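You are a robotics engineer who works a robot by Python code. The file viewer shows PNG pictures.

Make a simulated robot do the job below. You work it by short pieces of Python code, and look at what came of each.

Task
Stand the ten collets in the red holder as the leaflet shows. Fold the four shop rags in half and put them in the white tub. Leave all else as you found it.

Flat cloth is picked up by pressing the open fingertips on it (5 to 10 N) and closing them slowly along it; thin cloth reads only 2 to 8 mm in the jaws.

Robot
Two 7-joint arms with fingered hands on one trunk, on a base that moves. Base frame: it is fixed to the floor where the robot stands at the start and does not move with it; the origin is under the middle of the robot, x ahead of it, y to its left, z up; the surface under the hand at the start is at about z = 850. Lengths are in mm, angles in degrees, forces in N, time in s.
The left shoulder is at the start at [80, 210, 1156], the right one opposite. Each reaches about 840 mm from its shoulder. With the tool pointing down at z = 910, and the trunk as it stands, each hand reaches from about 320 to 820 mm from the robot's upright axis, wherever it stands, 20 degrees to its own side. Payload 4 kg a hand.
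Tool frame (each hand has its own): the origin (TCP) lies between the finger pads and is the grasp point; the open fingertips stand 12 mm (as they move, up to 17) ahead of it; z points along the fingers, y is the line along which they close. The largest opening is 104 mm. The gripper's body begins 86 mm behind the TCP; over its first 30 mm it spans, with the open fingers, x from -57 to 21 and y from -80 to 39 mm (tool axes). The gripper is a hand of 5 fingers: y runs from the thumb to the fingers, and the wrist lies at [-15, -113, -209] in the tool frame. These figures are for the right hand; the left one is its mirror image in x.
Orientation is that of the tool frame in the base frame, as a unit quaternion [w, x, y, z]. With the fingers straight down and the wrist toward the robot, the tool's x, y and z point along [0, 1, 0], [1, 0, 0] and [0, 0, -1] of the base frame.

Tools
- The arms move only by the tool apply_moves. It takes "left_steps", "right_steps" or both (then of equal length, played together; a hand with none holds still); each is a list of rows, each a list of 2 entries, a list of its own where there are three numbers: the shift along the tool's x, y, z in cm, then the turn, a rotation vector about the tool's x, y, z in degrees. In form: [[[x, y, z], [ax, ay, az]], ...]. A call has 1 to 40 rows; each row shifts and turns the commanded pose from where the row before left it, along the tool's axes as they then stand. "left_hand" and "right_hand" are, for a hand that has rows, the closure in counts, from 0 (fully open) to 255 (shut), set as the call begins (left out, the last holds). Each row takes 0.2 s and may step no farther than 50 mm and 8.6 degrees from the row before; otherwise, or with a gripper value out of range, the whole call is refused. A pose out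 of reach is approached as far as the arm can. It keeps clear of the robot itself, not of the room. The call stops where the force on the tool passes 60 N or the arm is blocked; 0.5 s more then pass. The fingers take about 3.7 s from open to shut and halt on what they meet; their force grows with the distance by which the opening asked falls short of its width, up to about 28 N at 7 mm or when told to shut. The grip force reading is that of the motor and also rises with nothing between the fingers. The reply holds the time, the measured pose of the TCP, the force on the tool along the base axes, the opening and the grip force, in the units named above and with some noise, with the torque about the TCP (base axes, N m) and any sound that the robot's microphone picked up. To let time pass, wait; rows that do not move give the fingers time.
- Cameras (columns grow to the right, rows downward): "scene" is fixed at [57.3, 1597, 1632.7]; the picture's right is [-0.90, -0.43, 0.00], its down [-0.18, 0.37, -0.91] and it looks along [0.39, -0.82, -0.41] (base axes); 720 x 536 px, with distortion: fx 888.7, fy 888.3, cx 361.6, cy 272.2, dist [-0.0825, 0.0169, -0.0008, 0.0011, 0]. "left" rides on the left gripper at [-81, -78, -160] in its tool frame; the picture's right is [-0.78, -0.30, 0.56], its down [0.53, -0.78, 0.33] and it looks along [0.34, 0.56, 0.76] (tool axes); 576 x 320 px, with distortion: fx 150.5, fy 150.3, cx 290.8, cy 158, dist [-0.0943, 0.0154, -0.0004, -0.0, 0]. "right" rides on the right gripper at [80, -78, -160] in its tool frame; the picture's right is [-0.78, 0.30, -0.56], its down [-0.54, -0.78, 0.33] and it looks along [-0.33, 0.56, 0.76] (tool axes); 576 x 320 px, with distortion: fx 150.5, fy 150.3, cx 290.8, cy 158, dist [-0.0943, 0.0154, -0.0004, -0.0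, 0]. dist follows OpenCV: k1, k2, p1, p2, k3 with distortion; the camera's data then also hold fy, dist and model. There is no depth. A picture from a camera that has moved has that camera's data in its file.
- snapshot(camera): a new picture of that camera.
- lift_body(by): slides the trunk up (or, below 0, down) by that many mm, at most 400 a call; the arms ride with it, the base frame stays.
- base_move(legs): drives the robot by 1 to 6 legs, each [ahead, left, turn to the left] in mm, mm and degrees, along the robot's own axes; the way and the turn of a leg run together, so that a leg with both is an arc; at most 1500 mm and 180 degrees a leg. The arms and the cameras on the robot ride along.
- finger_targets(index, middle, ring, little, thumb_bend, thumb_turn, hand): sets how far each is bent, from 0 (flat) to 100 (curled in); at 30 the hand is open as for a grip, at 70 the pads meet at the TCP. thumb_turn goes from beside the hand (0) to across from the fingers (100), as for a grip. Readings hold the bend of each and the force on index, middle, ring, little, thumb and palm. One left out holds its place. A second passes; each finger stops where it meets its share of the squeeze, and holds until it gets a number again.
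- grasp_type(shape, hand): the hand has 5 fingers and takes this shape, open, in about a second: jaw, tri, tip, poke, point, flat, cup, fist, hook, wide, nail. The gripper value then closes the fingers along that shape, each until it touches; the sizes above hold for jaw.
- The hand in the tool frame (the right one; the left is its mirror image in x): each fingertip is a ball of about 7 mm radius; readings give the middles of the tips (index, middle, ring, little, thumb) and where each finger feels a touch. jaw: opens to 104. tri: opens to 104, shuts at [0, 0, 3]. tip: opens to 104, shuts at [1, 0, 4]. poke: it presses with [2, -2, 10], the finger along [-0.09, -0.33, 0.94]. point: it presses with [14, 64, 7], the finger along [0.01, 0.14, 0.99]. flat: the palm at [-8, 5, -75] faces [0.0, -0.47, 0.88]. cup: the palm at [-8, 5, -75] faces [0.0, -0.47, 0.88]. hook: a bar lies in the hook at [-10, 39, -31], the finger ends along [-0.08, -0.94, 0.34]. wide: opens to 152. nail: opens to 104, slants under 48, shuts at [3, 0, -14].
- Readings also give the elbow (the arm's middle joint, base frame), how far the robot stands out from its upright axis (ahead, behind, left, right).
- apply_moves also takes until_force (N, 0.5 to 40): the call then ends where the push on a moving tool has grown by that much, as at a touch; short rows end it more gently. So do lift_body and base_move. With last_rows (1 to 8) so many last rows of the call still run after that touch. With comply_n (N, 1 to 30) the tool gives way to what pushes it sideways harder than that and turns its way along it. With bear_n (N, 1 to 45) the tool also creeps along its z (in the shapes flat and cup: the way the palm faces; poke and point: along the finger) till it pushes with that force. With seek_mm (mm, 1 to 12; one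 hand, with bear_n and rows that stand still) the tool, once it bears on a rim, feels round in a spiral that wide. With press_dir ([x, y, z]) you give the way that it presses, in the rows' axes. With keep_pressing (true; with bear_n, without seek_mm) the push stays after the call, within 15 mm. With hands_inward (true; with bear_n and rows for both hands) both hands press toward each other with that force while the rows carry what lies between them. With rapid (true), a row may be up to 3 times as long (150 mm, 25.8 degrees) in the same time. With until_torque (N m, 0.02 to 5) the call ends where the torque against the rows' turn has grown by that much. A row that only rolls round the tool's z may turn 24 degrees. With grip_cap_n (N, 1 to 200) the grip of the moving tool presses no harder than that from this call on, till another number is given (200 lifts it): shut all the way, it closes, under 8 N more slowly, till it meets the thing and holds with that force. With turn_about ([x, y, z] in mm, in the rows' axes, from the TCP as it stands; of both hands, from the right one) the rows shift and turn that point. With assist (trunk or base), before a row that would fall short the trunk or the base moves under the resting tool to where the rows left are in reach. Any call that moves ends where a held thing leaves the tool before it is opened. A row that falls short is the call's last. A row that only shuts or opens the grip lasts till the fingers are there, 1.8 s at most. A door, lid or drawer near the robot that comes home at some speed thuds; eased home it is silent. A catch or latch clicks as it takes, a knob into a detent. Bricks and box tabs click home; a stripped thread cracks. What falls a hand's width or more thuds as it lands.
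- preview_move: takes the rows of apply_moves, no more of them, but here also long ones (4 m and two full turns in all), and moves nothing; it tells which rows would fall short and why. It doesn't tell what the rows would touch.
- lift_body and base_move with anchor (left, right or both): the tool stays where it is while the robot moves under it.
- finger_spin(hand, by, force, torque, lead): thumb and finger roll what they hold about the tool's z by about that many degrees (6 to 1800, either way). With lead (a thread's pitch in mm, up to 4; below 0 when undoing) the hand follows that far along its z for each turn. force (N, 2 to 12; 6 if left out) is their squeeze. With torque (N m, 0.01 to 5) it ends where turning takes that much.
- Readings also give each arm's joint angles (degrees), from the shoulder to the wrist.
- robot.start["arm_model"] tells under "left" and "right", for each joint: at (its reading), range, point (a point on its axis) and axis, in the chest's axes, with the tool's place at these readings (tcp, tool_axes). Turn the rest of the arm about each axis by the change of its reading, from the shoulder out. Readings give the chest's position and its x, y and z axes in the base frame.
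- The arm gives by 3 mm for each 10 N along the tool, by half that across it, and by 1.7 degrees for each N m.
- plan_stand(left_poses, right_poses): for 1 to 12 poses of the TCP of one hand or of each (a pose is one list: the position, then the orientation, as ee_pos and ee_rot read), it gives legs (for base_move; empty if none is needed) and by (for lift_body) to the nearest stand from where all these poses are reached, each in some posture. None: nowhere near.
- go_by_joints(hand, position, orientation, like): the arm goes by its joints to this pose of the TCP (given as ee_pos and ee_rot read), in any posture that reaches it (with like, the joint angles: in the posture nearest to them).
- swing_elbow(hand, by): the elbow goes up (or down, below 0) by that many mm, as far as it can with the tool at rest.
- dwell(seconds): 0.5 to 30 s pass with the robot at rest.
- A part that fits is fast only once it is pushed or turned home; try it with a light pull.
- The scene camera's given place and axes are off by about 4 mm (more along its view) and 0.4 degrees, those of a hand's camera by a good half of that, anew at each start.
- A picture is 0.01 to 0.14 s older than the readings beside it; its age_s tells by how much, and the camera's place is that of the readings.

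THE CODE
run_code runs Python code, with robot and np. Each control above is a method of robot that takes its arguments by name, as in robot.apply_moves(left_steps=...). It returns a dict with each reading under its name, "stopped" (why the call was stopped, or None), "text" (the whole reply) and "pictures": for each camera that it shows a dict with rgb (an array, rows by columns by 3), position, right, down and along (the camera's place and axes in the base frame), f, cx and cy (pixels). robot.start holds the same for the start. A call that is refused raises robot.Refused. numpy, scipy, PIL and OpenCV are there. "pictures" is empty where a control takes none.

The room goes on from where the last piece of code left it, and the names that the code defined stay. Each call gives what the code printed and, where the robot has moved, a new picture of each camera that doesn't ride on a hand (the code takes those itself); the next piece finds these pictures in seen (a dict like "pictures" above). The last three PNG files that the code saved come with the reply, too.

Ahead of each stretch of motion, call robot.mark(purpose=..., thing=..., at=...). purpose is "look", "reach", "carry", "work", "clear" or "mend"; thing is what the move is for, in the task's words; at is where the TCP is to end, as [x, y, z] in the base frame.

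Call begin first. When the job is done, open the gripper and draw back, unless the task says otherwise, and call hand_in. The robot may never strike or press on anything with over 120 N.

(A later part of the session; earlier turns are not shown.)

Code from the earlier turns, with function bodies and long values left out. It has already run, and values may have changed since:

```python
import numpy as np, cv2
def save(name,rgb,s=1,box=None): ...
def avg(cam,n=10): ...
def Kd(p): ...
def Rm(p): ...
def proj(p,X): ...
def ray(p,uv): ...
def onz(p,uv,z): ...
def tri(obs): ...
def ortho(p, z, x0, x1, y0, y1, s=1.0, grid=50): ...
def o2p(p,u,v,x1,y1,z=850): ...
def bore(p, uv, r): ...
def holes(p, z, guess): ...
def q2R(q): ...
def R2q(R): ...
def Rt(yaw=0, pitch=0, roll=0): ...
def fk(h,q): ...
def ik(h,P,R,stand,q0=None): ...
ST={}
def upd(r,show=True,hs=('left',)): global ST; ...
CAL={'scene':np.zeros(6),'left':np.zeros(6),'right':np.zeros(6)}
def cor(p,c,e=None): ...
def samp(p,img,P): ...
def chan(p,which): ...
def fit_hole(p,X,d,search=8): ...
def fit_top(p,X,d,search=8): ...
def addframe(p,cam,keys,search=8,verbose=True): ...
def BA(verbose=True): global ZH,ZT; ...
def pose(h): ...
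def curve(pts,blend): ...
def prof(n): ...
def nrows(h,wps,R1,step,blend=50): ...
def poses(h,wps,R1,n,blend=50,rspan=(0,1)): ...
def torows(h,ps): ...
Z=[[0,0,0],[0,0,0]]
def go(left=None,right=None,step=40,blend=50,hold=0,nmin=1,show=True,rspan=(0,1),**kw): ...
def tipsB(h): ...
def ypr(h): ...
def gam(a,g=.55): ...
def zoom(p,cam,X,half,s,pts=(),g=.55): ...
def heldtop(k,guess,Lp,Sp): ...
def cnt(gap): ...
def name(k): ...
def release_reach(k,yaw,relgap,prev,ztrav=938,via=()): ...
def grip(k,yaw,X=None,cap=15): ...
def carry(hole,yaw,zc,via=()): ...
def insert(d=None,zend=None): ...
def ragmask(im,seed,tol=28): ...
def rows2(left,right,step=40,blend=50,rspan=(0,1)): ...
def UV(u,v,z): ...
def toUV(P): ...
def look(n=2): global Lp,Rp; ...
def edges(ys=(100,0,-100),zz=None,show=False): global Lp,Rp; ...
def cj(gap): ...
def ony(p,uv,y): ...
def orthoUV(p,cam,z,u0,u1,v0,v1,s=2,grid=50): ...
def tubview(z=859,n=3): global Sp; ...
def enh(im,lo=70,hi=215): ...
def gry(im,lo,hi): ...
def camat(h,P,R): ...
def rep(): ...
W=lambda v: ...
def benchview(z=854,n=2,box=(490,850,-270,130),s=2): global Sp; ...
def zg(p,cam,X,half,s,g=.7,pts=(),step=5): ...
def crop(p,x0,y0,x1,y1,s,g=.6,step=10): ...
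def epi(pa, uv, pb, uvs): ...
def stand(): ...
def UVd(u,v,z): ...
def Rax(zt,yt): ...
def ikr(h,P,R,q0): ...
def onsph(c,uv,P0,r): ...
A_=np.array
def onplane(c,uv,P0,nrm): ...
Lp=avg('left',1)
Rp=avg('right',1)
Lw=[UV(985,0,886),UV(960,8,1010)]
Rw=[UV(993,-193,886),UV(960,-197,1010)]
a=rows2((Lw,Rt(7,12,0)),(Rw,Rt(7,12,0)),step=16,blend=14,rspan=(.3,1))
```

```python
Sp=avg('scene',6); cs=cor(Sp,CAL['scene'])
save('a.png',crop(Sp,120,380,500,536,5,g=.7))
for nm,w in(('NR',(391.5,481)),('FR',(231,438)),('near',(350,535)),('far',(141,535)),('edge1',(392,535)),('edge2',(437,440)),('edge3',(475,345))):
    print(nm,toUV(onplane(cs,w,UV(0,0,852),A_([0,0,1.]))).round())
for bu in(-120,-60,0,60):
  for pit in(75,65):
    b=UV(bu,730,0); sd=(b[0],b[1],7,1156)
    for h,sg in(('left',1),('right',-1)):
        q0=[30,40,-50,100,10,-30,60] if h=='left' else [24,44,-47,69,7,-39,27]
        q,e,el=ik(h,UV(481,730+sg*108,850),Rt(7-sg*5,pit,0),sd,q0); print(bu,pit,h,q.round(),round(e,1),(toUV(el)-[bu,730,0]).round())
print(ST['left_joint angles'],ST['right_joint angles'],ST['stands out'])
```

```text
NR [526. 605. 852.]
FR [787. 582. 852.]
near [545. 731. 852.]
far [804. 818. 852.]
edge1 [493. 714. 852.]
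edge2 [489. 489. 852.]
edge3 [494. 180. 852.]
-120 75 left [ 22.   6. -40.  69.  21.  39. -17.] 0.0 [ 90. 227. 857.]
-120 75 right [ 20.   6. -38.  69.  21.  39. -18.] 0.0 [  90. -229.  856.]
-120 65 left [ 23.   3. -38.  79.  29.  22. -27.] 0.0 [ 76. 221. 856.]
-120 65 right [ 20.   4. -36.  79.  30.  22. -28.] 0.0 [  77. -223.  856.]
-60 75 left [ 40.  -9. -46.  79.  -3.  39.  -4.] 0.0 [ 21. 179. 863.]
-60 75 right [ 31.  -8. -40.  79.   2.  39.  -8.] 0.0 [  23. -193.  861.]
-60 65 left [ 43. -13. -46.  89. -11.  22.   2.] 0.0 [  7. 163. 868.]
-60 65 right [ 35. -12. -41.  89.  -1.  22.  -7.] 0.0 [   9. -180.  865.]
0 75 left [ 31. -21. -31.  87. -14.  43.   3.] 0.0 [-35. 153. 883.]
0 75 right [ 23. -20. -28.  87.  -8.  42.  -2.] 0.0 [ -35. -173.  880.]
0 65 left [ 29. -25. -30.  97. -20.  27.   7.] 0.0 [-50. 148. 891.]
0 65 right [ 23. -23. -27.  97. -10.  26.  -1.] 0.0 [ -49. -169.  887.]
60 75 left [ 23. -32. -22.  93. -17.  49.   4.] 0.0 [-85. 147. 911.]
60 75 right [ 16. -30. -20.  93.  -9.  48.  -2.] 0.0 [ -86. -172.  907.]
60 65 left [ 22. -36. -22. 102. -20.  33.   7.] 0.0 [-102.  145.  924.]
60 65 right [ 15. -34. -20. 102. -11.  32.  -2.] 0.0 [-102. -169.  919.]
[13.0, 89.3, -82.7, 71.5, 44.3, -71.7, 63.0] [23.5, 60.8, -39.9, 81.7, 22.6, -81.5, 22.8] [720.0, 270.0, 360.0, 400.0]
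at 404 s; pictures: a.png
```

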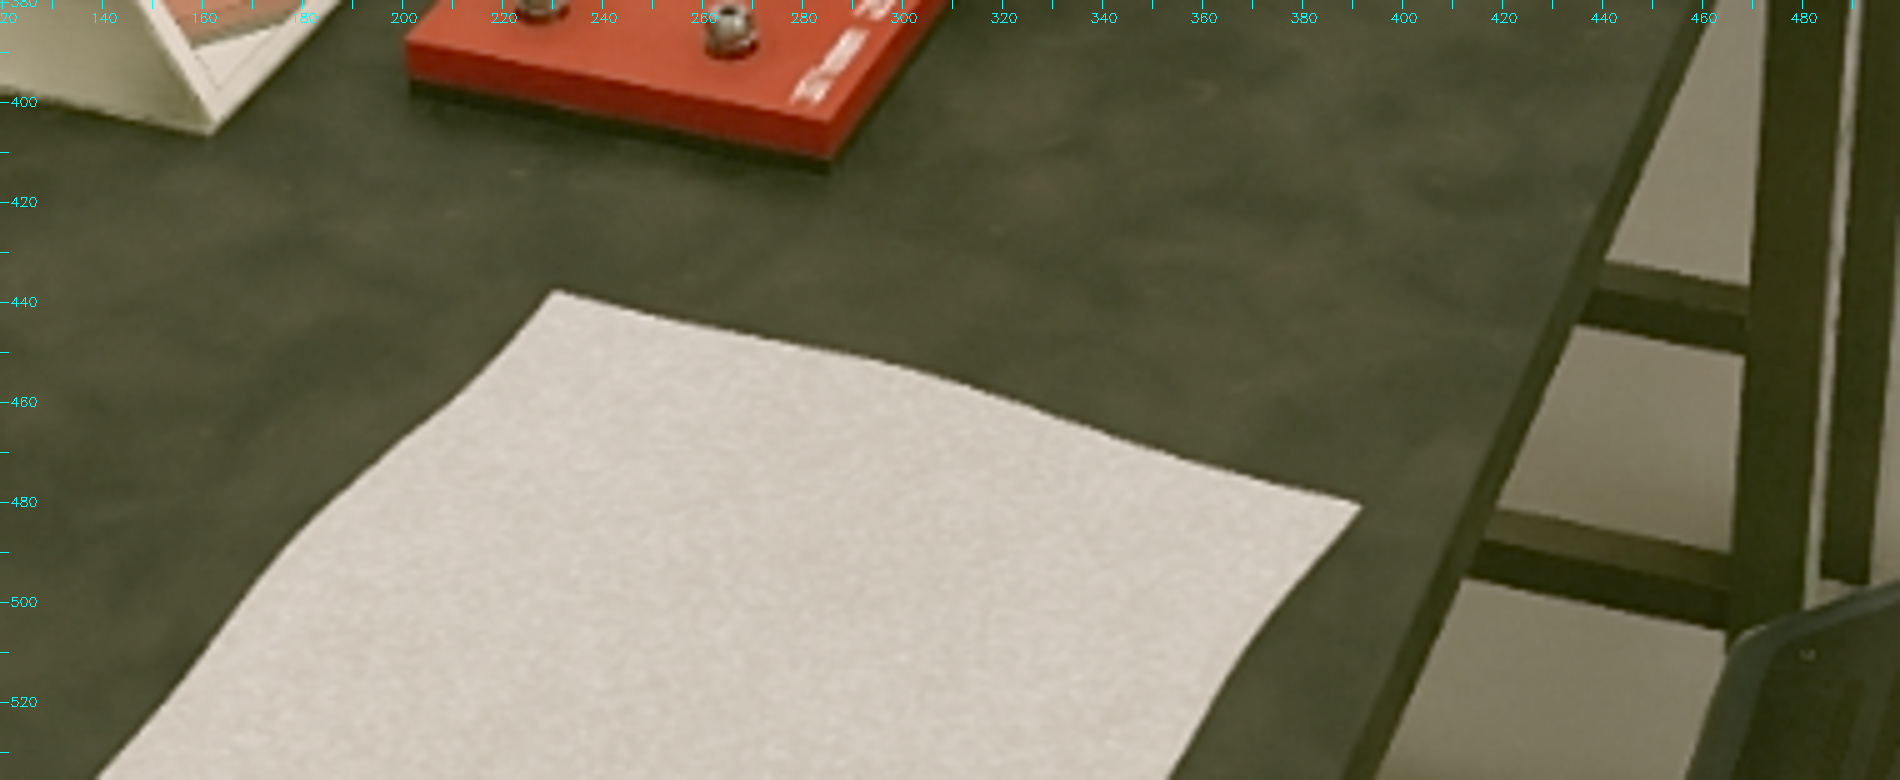

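```python
robot.mark(purpose='reach',thing='white shop rag',at=UV(590,840,880).round().tolist())
upd(robot.grasp_type(shape='jaw',hand='left'))
def baseUV():
    b=ST['robot x, y, heading']; return toUV(A_([b[0],b[1],0]))[:2],b[2]-7
def legs_to(pts):
    (u,v),th=baseUV(); out=[]; c_,s_=np.cos(np.radians(th)),np.sin(np.radians(th))
    for (U,V) in pts:
        du,dv=U-u,V-v; out.append([round(c_*du+s_*dv,1),round(-s_*du+c_*dv,1),0]); u,v=U,V
    return out
lg=legs_to([(160,25),(-100,735)]); print(lg)
upd(robot.base_move(legs=lg),hs=('left','right'))
print(baseUV(),toUV(pose('left')[0]).round(),toUV(pose('right')[0]).round(),ST['chest position'])
look(3)
box=(440,900,520,980)
save('a.png',np.hstack([orthoUV(Lp,'left',852,*box,2),orthoUV(Rp,'right',852,*box,2)]))
```

```text
t=404.6 stop=None | left p=[951.4, 124.6, 1009.5] F=[-0.3, 1.6, 2.3] gap=95.0 gf=0.0 ff=[0.0, 0.0, 0.0, 0.1, 0.0, 0.0]
[[np.float64(-137.3), np.float64(34.0), 0], [np.float64(-262.5), np.float64(709.1), 0]]
t=409.9 stop=None | left p=[465.1, 814.7, 1009.4] F=[-1.0, 1.4, 2.4] gap=95.4 gf=0.1 ff=[0.0, 0.1, 0.0, 0.0, 0.0, 0.0] | right p=[489.9, 611.8, 1008.9] F=[-0.4, -0.1, -0.5] gap=22.0 gf=0.1 ff=[0.0, 0.0, 0.1, 0.0, 0.0, 0.1]
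(array([-102.75320349,  734.49729691]), -0.09999999999999964) [ 561.  752. 1009.] [ 561.  548. 1009.] [-189.1, 717.1, 1162.7]
at 412 s; pictures: scene, l.png, a.png
```

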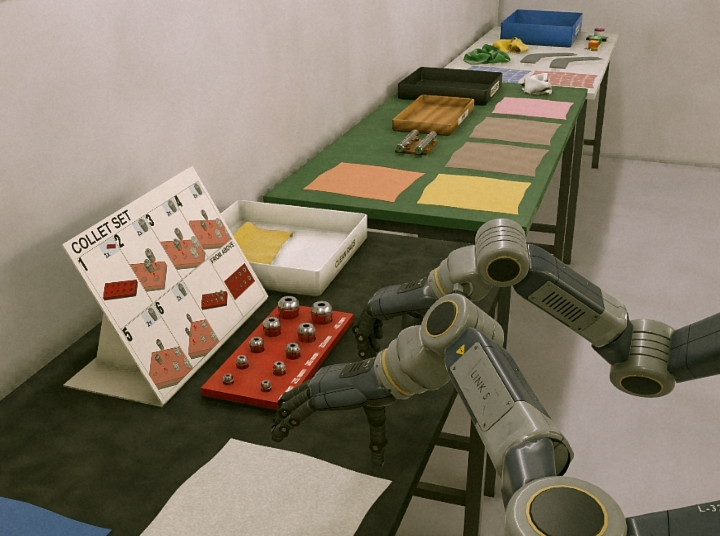

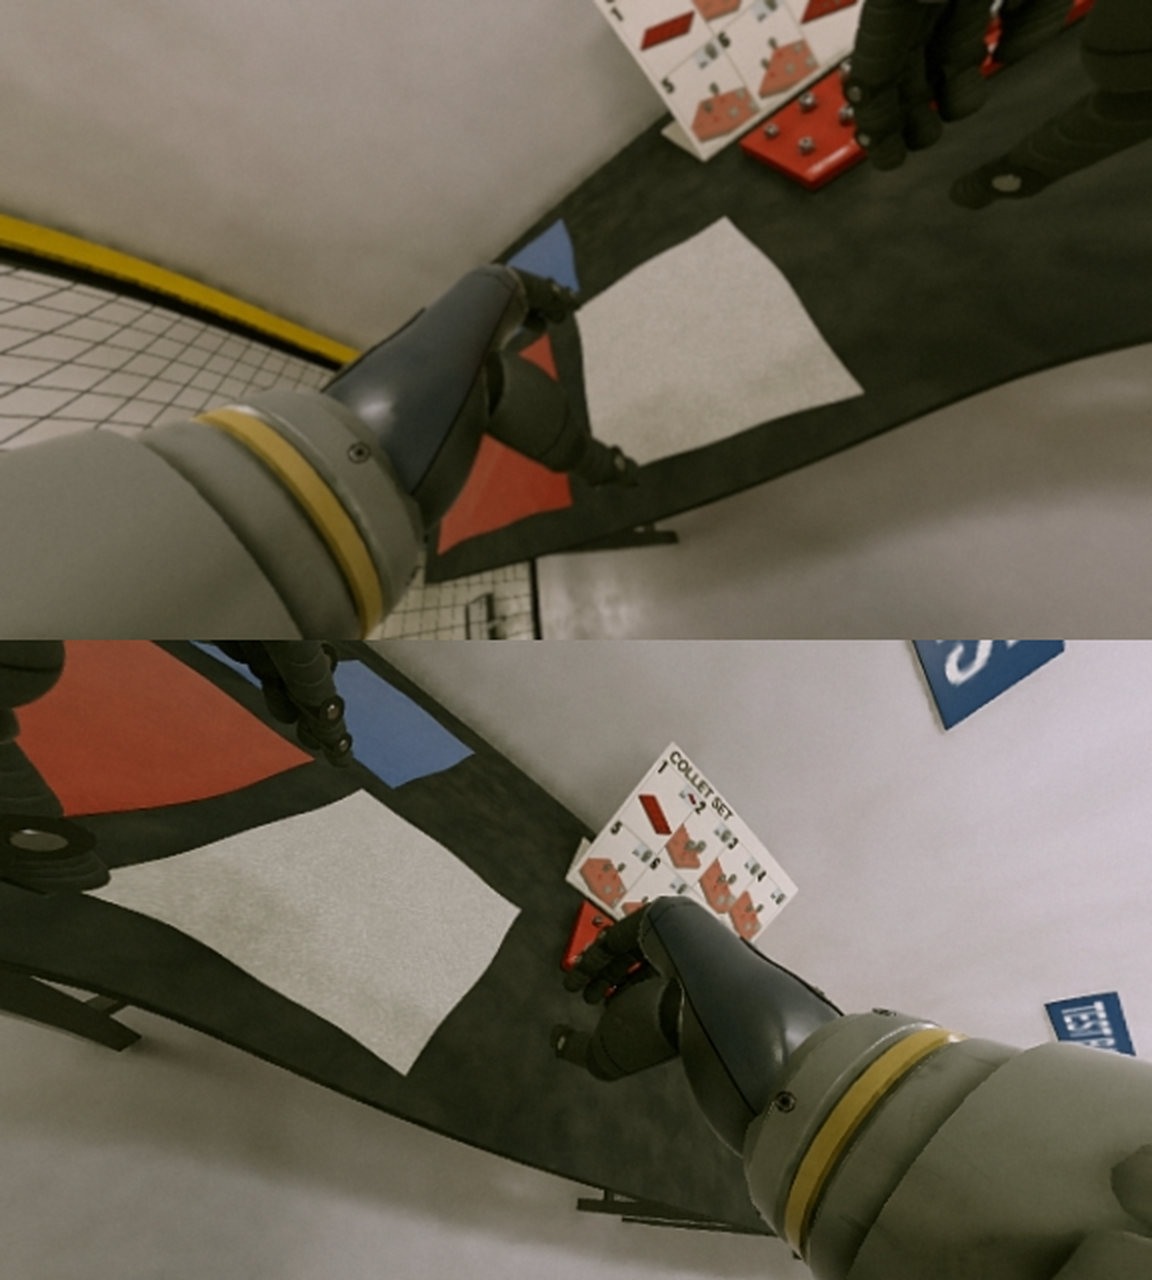

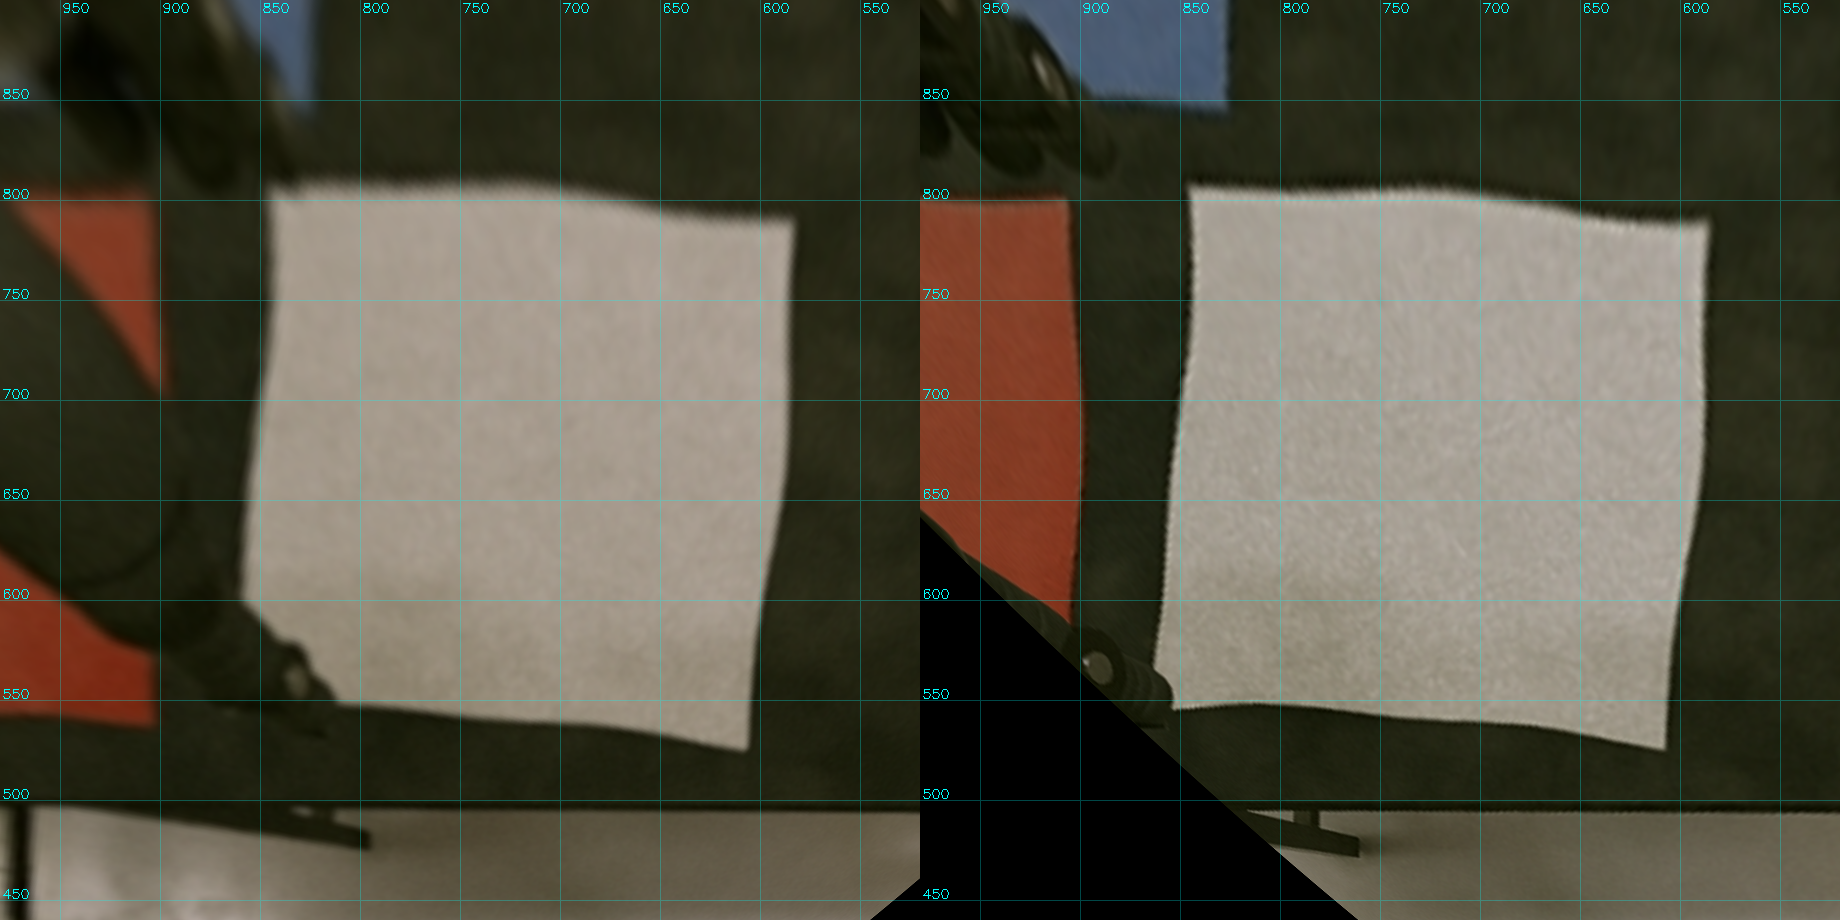

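```python
save('a.png',np.hstack([orthoUV(Lp,'left',852,440,1200,780,1300,1.2),orthoUV(Rp,'right',852,440,1200,780,1300,1.2)]))
UE=498.5
robot.mark(purpose='reach',thing='white shop rag',at=UV(597,839,861).round().tolist())
Lw=[UV(597,839,900),UV(597,839,861)]; Rw=[UV(580,632,900),UV(580,632,861)]
a=rows2((Lw,Rt(7-4,0,0)),(Rw,Rt(7+4,0,0)),step=22,blend=30,rspan=(0,.8))
print(len(a['left_steps']))
upd(robot.apply_moves(left_steps=a['left_steps']+[Z,Z],right_steps=a['right_steps']+[Z,Z],left_hand=cj(4),right_hand=cj(4)),hs=('left','right')); rep()
print(toUV(ST['left_elbow']).round(),toUV(ST['right_elbow']).round())
```

```text
10
t=414.9 stop=None | left p=[490.4, 906.1, 862.6] F=[-0.8, 0.0, 6.2] gap=5.4 gf=0.0 ff=[0.1, 0.0, 0.0, 0.0, 0.0, 0.0] | right p=[498.2, 699.3, 862.6] F=[-0.9, 0.3, 2.9] gap=4.0 gf=0.1 ff=[0.1, 0.1, 0.0, 0.0, 0.0, 0.0]
left M [0.13, 0.04, 0.13] meanF [-0.57, -0.2, 5.94] [[605.0, 832.0, 859.0], [607.0, 850.0, 859.0], [587.0, 841.0, 860.0]]
right M [-0.21, 0.0, 0.26] meanF [-0.51, 0.29, 2.18] [[588.0, 639.0, 858.0], [590.0, 623.0, 859.0], [570.0, 633.0, 860.0]]
[ 248. 1052. 1087.] [215. 468. 984.]
at 415 s; pictures: scene, a.png
```

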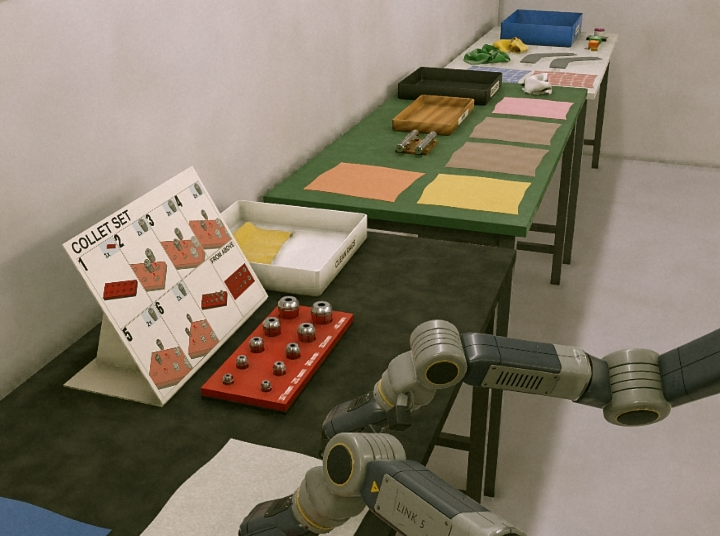

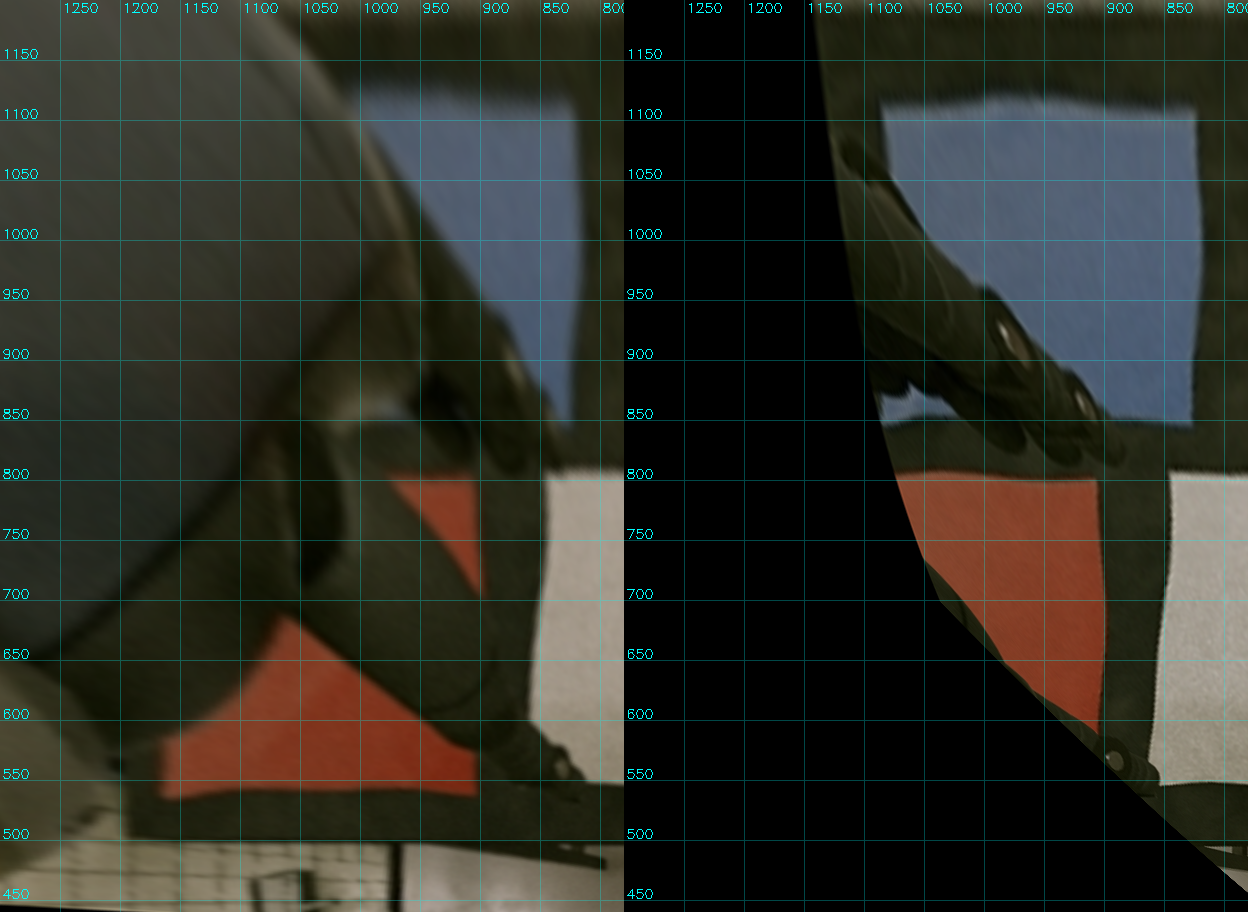

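```python
robot.mark(purpose='work',thing='white shop rag',at=UV(521,839,861).round().tolist())
pl,pr=pose('left')[0],pose('right')[0]
a=rows2(([pl+UV(-76,0,0)],None),([pr+UV(-58,0,0)],None),step=12)
upd(robot.apply_moves(**a),hs=('left','right')); rep()
look(2)
box=(430,800,560,910)
save('a.png',np.hstack([orthoUV(Lp,'left',852,*box,2.4),orthoUV(Rp,'right',852,*box,2.4)]))
```

```text
t=417.0 stop=None | left p=[415.1, 897.6, 863.5] F=[2.3, 1.2, 7.2] gap=4.3 gf=0.0 ff=[0.0, 0.1, 0.1, 0.1, 0.1, 0.1] | right p=[441.3, 691.9, 862.6] F=[3.4, -0.3, 2.9] gap=4.7 gf=0.1 ff=[0.1, 0.0, 0.0, 0.1, 0.0, 0.1]
left M [0.15, 0.21, 0.04] meanF [-0.57, -0.2, 5.94] [[533.0, 833.0, 858.0], [531.0, 851.0, 860.0], [511.0, 841.0, 860.0]]
right M [0.05, 0.12, 0.09] meanF [-0.51, 0.29, 2.18] [[533.0, 640.0, 859.0], [533.0, 622.0, 858.0], [513.0, 632.0, 860.0]]
at 417 s; pictures: scene, l.png, a.png
```

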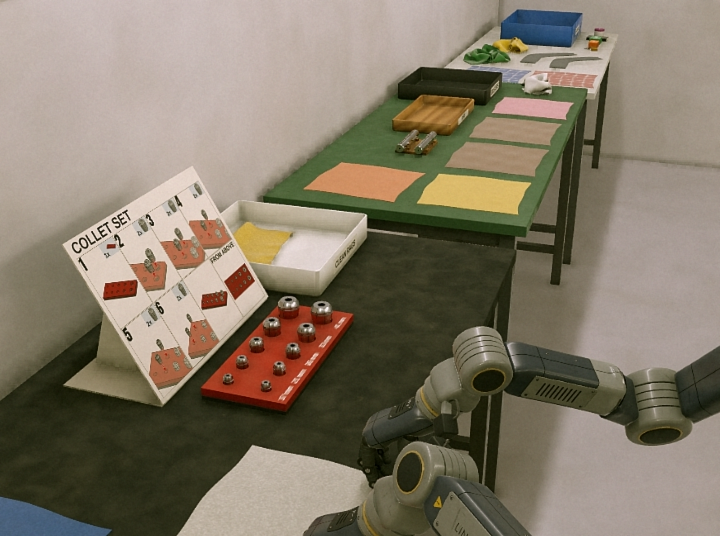

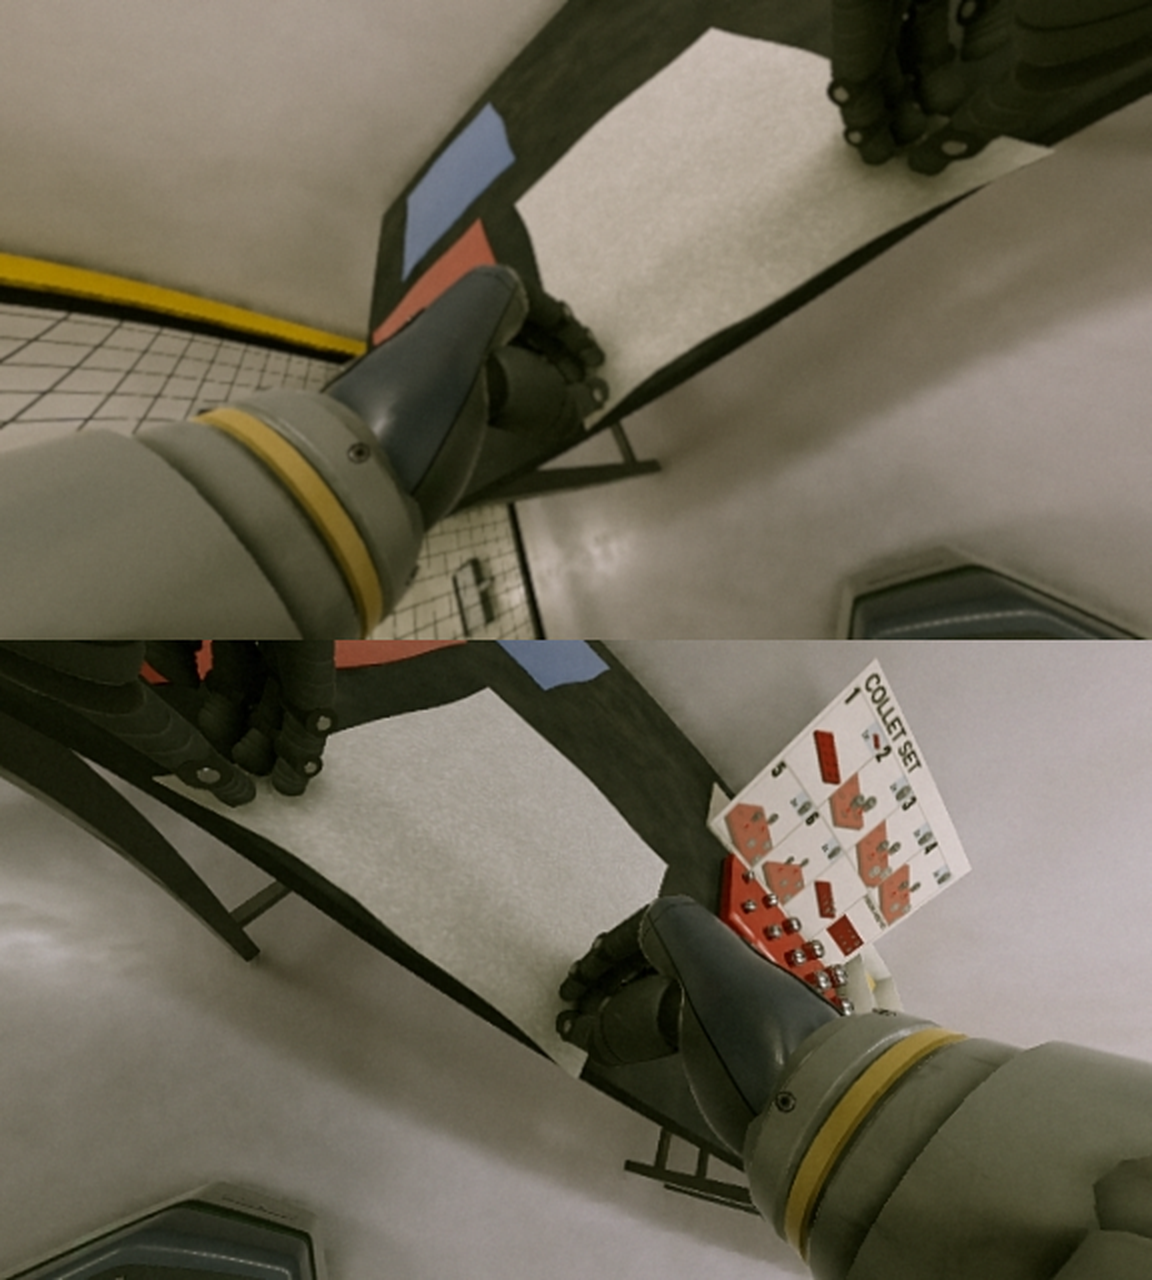

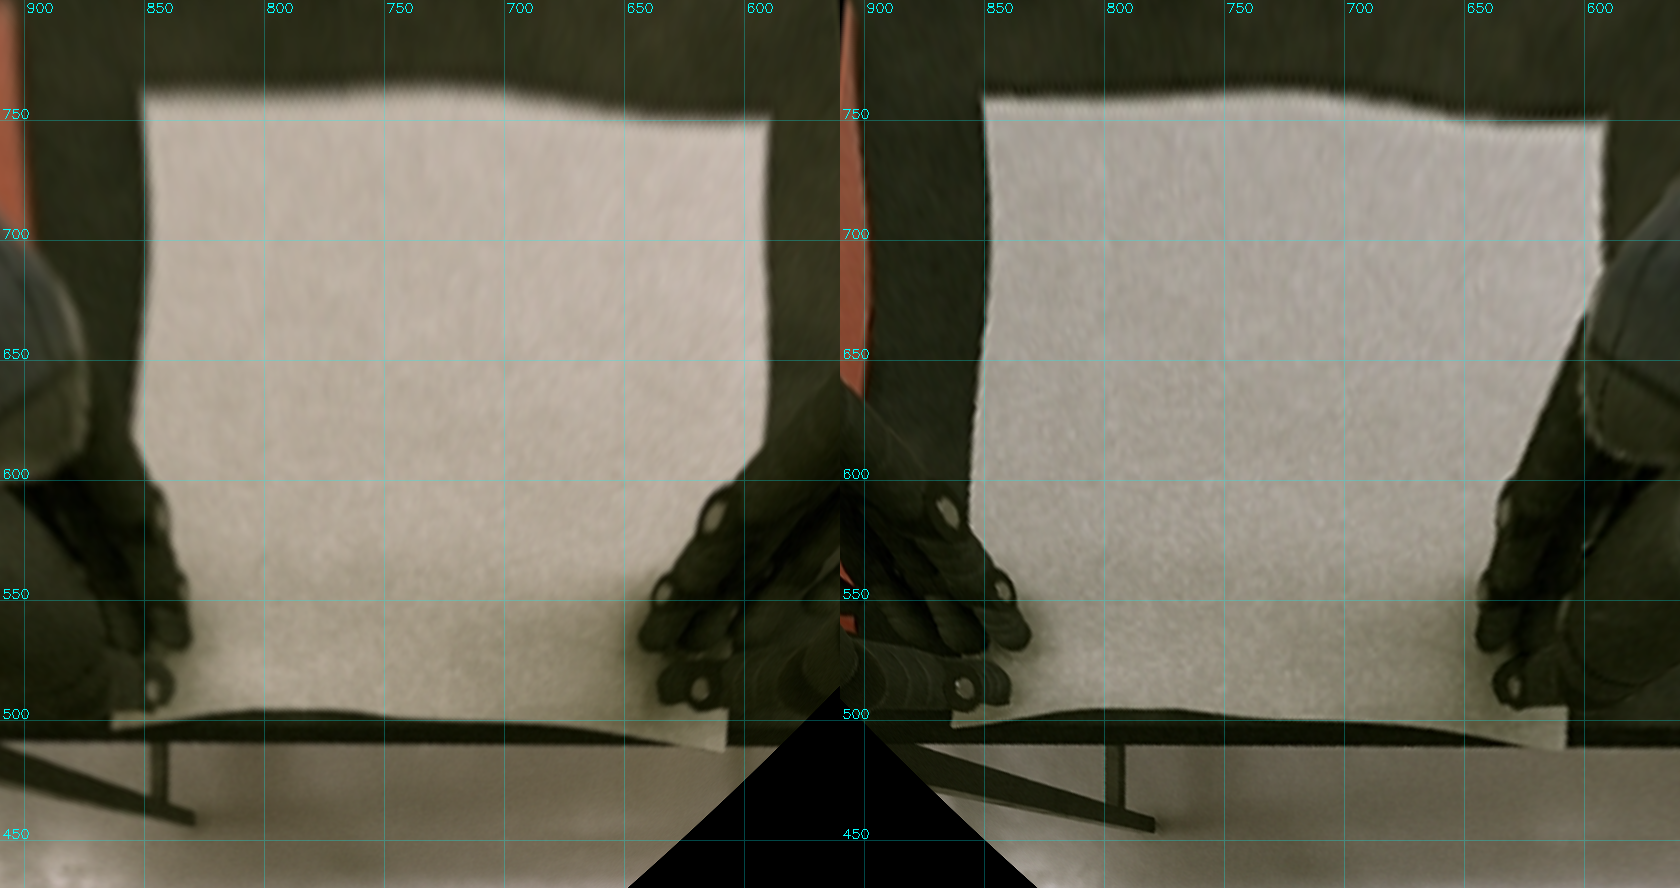

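```python
robot.mark(purpose='work',thing='white shop rag',at=UV(520,839,861).round().tolist())
pl,pr=pose('left')[0],pose('right')[0]
def stroke(dl,dr,bl,br,up=10):
    pl,pr=pose('left')[0],pose('right')[0]
    L=[pl+UV(4,0,up),pl+UV(bl-4,0,up),pl+UV(bl,0,0)]; R=[pr+UV(4,0,up),pr+UV(br-4,0,up),pr+UV(br,0,0)]
    a=rows2((L,None),(R,None),step=20,blend=6)
    n=int(np.ceil(max(dl,dr)/12))+1; w=np.diff(np.r_[0,prof(n)])
    for h,d in(('left',dl),('right',dr)):
        Rm=pose(h)[1]; a[h+'_steps']+= [Z]+[[(Rm.T@UV(-d*k,0,0)/10).round(4).tolist(),[0,0,0]] for k in w]
    return upd(robot.apply_moves(**a),hs=('left','right'))
stroke(47,33,47,33); rep()
look(2)
save('a.png',np.hstack([orthoUV(Lp,'left',850,430,640,560,910,2.6),orthoUV(Rp,'right',850,430,640,560,910,2.6)]))
```

```text
t=419.3 stop=None | left p=[415.1, 897.1, 862.4] F=[1.3, -0.3, 5.4] gap=5.0 gf=0.1 ff=[0.0, 0.0, 0.1, 0.1, 0.0, 0.0] | right p=[441.7, 692.4, 862.4] F=[2.7, 1.7, 3.5] gap=5.4 gf=0.1 ff=[0.0, 0.0, 0.0, 0.0, 0.0, 0.1]
left M [0.18, 0.11, 0.16] meanF [-0.57, -0.2, 5.94] [[527.0, 833.0, 860.0], [531.0, 850.0, 859.0], [512.0, 840.0, 860.0]]
right M [0.09, 0.07, 0.12] meanF [-0.51, 0.29, 2.18] [[529.0, 640.0, 859.0], [534.0, 623.0, 858.0], [513.0, 633.0, 860.0]]
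at 419 s; pictures: scene, l.png, a.png
```

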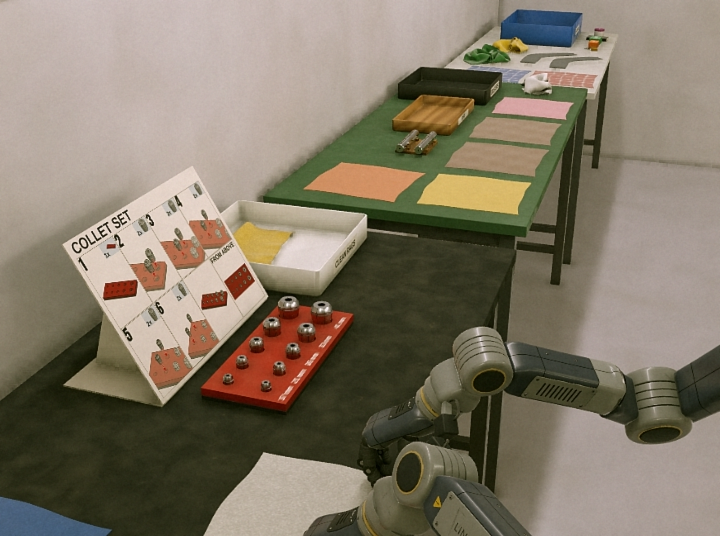

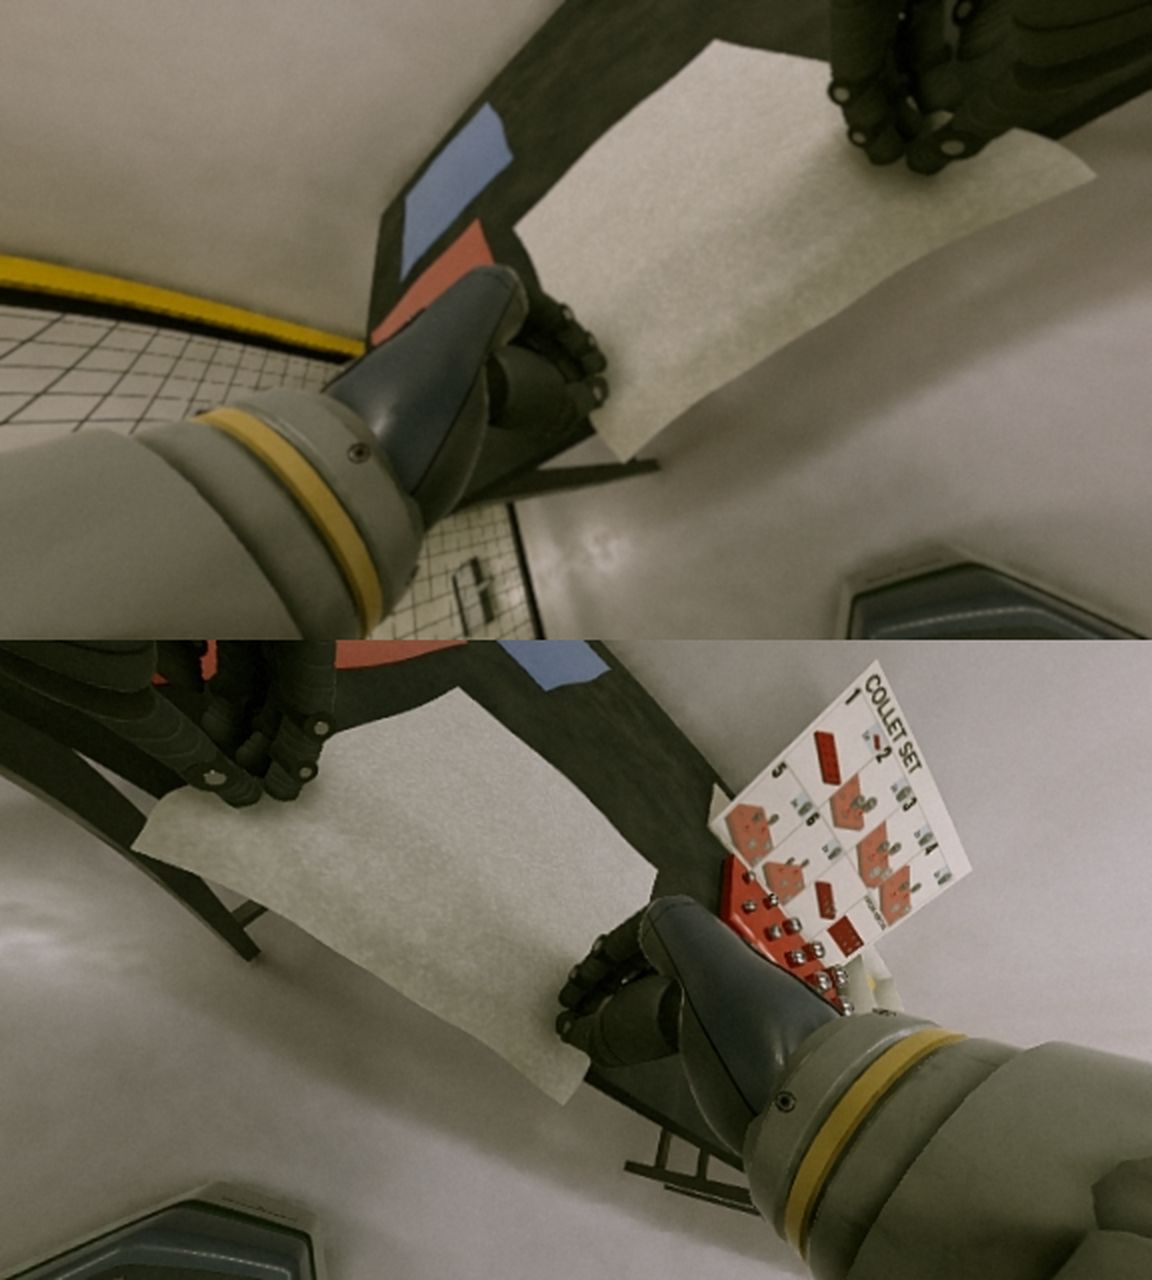

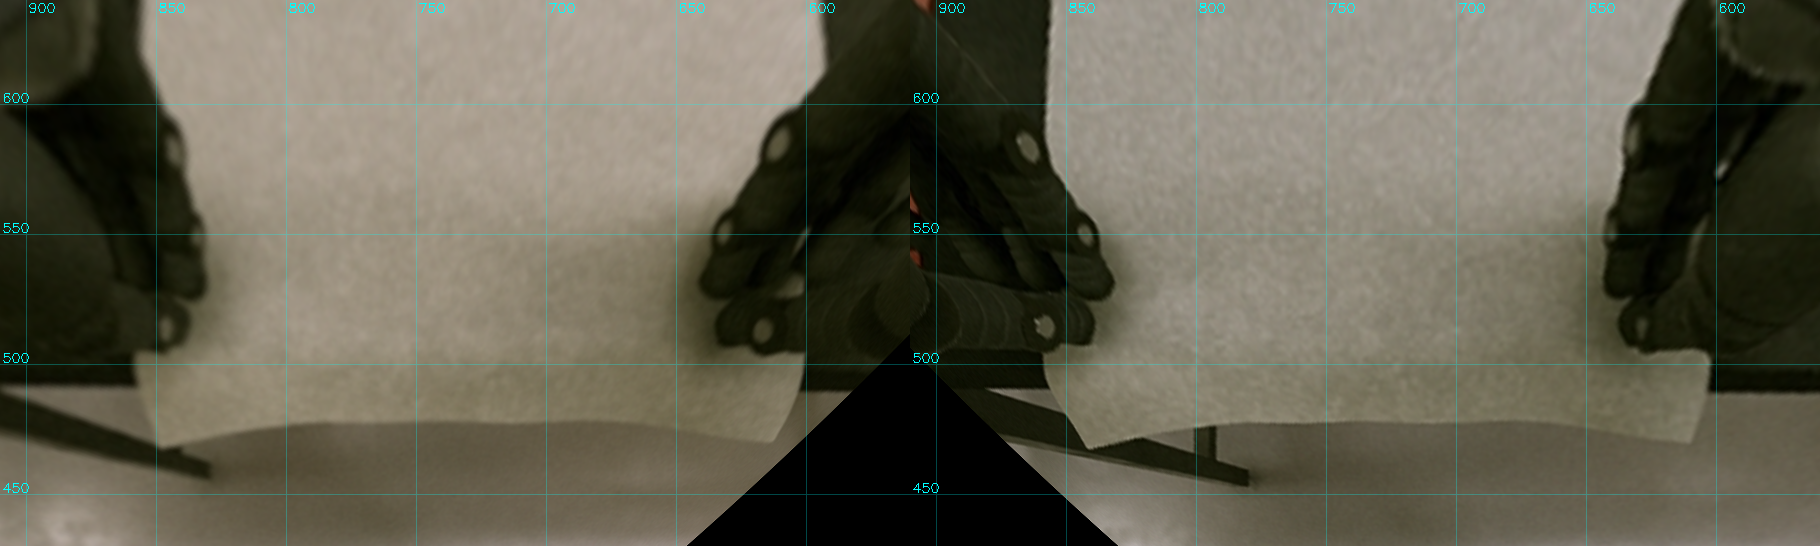

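```python
cl,cr=cor(Lp,CAL['left']),cor(Rp,CAL['right'])
def cz(p,c,h=14,s=14): return crop(p,int(c[0]-h),int(c[1]-h),int(c[0]+h),int(c[1]+h),s,g=.8,step=5)
P4=[(Lp,(313,231)),(Rp,(66,104)),(Lp,(548,88)),(Rp,(282,232))]
save('a.png',np.hstack([cz(p,c) for p,c in P4]))
for nm,l,r in(('NL',(312.7,231.3),(65.2,104.3)),('NR',(548.5,87.7),(281.8,232.6))):
    Xx,e=tri([(cl,A_(l)),(cr,A_(r))]); print(nm,toUV(Xx).round(1),e)
```

```text
NL [470.  855.2 832.1] [array([-0.1, -0.2]), array([-0.4,  0.2])]
NR [472.  602.4 838.6] [array([0.1, 0. ]), array([ 0., -0.])]
at 419 s; pictures: a.png
```

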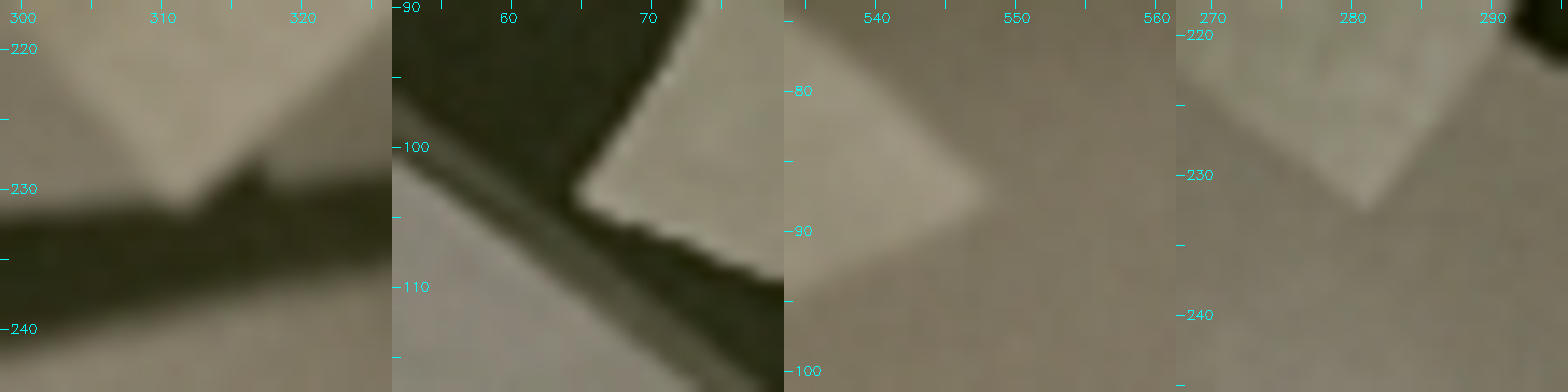

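```python
def hem_approach(vl,vr,ul=484,ur=484,pit=80):
    Lw=[UV(505,vl,886),UV(445,vl,884),UV(432,vl,853),UV(ul,vl,852)]
    Rw=[UV(505,vr,886),UV(445,vr,884),UV(432,vr,853),UV(ur,vr,852)]
    n=22
    return {'left_steps':torows('left',poses('left',Lw,Rt(7-5,pit,0),n,22,(.08,.75))),'right_steps':torows('right',poses('right',Rw,Rt(7+5,pit,0),n,22,(.08,.75)))}
a=hem_approach(839,621)
print(max(np.linalg.norm(r[1]) for r in a['left_steps']),max(np.linalg.norm(r[0]) for r in a['left_steps']))
print(robot.preview_move(**a)['text'])
```

```text
5.745320556766176 0.7559284159230952
every row is in reach
left fingertips at the last pose, as now bent (base frame): [[383.0, 885.0, 857.0], [383.0, 902.0, 859.0], [379.0, 918.0, 861.0], [367.0, 934.0, 865.0], [379.0, 891.0, 842.0]]
right fingertips at the last pose, as now bent (base frame): [[407.0, 681.0, 857.0], [412.0, 665.0, 860.0], [412.0, 648.0, 861.0], [403.0, 631.0, 865.0], [405.0, 675.0, 841.0]]
at 419 s; pictures: scene
```

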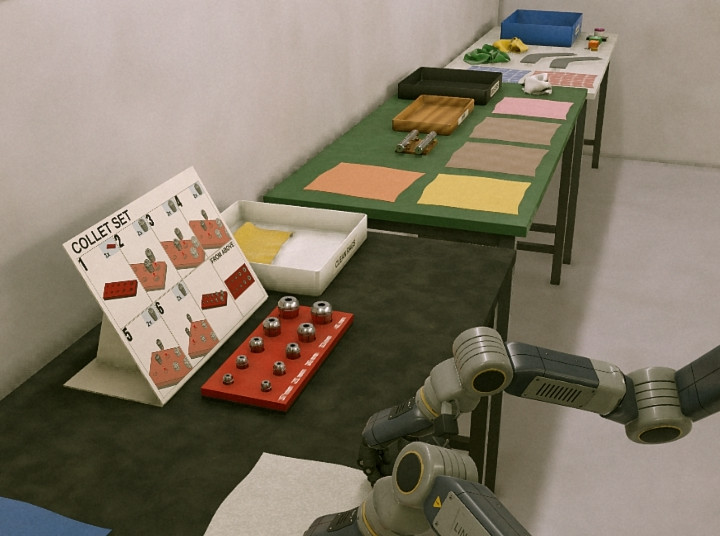

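```python
robot.mark(purpose='reach',thing='white shop rag',at=UV(484,839,852).round().tolist())
def hem_approach(vl,vr,ul=484,ur=484,pit=80,n=18):
    out={}
    for h,v,u,sg in(('left',vl,ul,1),('right',vr,ur,-1)):
        p0,R0=pose(h); keep=dict(ST)
        ST[h+'_ee_pos']=list(p0+[0,0,8])
        rows=torows(h,poses(h,[UV(500,v,886),UV(445,v,884),UV(432,v,853),UV(u,v,852)],Rt(7-5*sg,pit,0),n,22,(.03,.75)))
        ST[h+'_ee_pos']=keep[h+'_ee_pos']
        out[h+'_steps']=[[(R0.T@A_([0,0,9.5])/10).round(4).tolist(),[0,0,0]]]+rows
    return out
a=hem_approach(839,621)
upd(robot.apply_moves(**a,left_hand=cj(60),right_hand=cj(60)),hs=('left','right'))
for h in('left','right'): print(toUV(pose(h)[0]).round(1),ypr(h),[toUV(t).round(0).tolist() for t in tipsB(h)[[0,1,4]]],toUV(ST[h+'_elbow']).round(),ST[h+'_joint angles'])
look(2)
save('a.png',np.hstack([crop(Lp,240,130,360,250,7,g=.8),crop(Rp,215,130,335,250,7,g=.8)]))
```

```text
t=424.4 stop=None | left p=[378.1, 890.7, 852.3] F=[-0.2, 0.1, 3.7] gap=61.9 gf=0.0 ff=[0.0, 0.0, 0.1, 0.1, 0.1, 0.0] | right p=[404.0, 674.9, 852.9] F=[0.3, -2.0, 1.9] gap=59.8 gf=0.1 ff=[0.0, 0.0, 0.1, 0.1, 0.0, 0.0]
[483.8 838.  852.3] [ 1.6 79.7  0.3] [[494.0, 831.0, 888.0], [495.0, 848.0, 888.0], [480.0, 840.0, 814.0]] [ 111. 1088.  929.] [41.2, 39.1, -114.6, 67.4, -93.9, -74.8, 139.7]
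[483.2 620.6 852.9] [12.1 79.8 -0.2] [[494.0, 627.0, 890.0], [494.0, 610.0, 889.0], [479.0, 621.0, 814.0]] [-12. 479. 860.] [50.1, 9.6, -74.9, 67.9, 29.1, 48.9, -20.5]
at 424 s; pictures: scene, l.png, a.png
```

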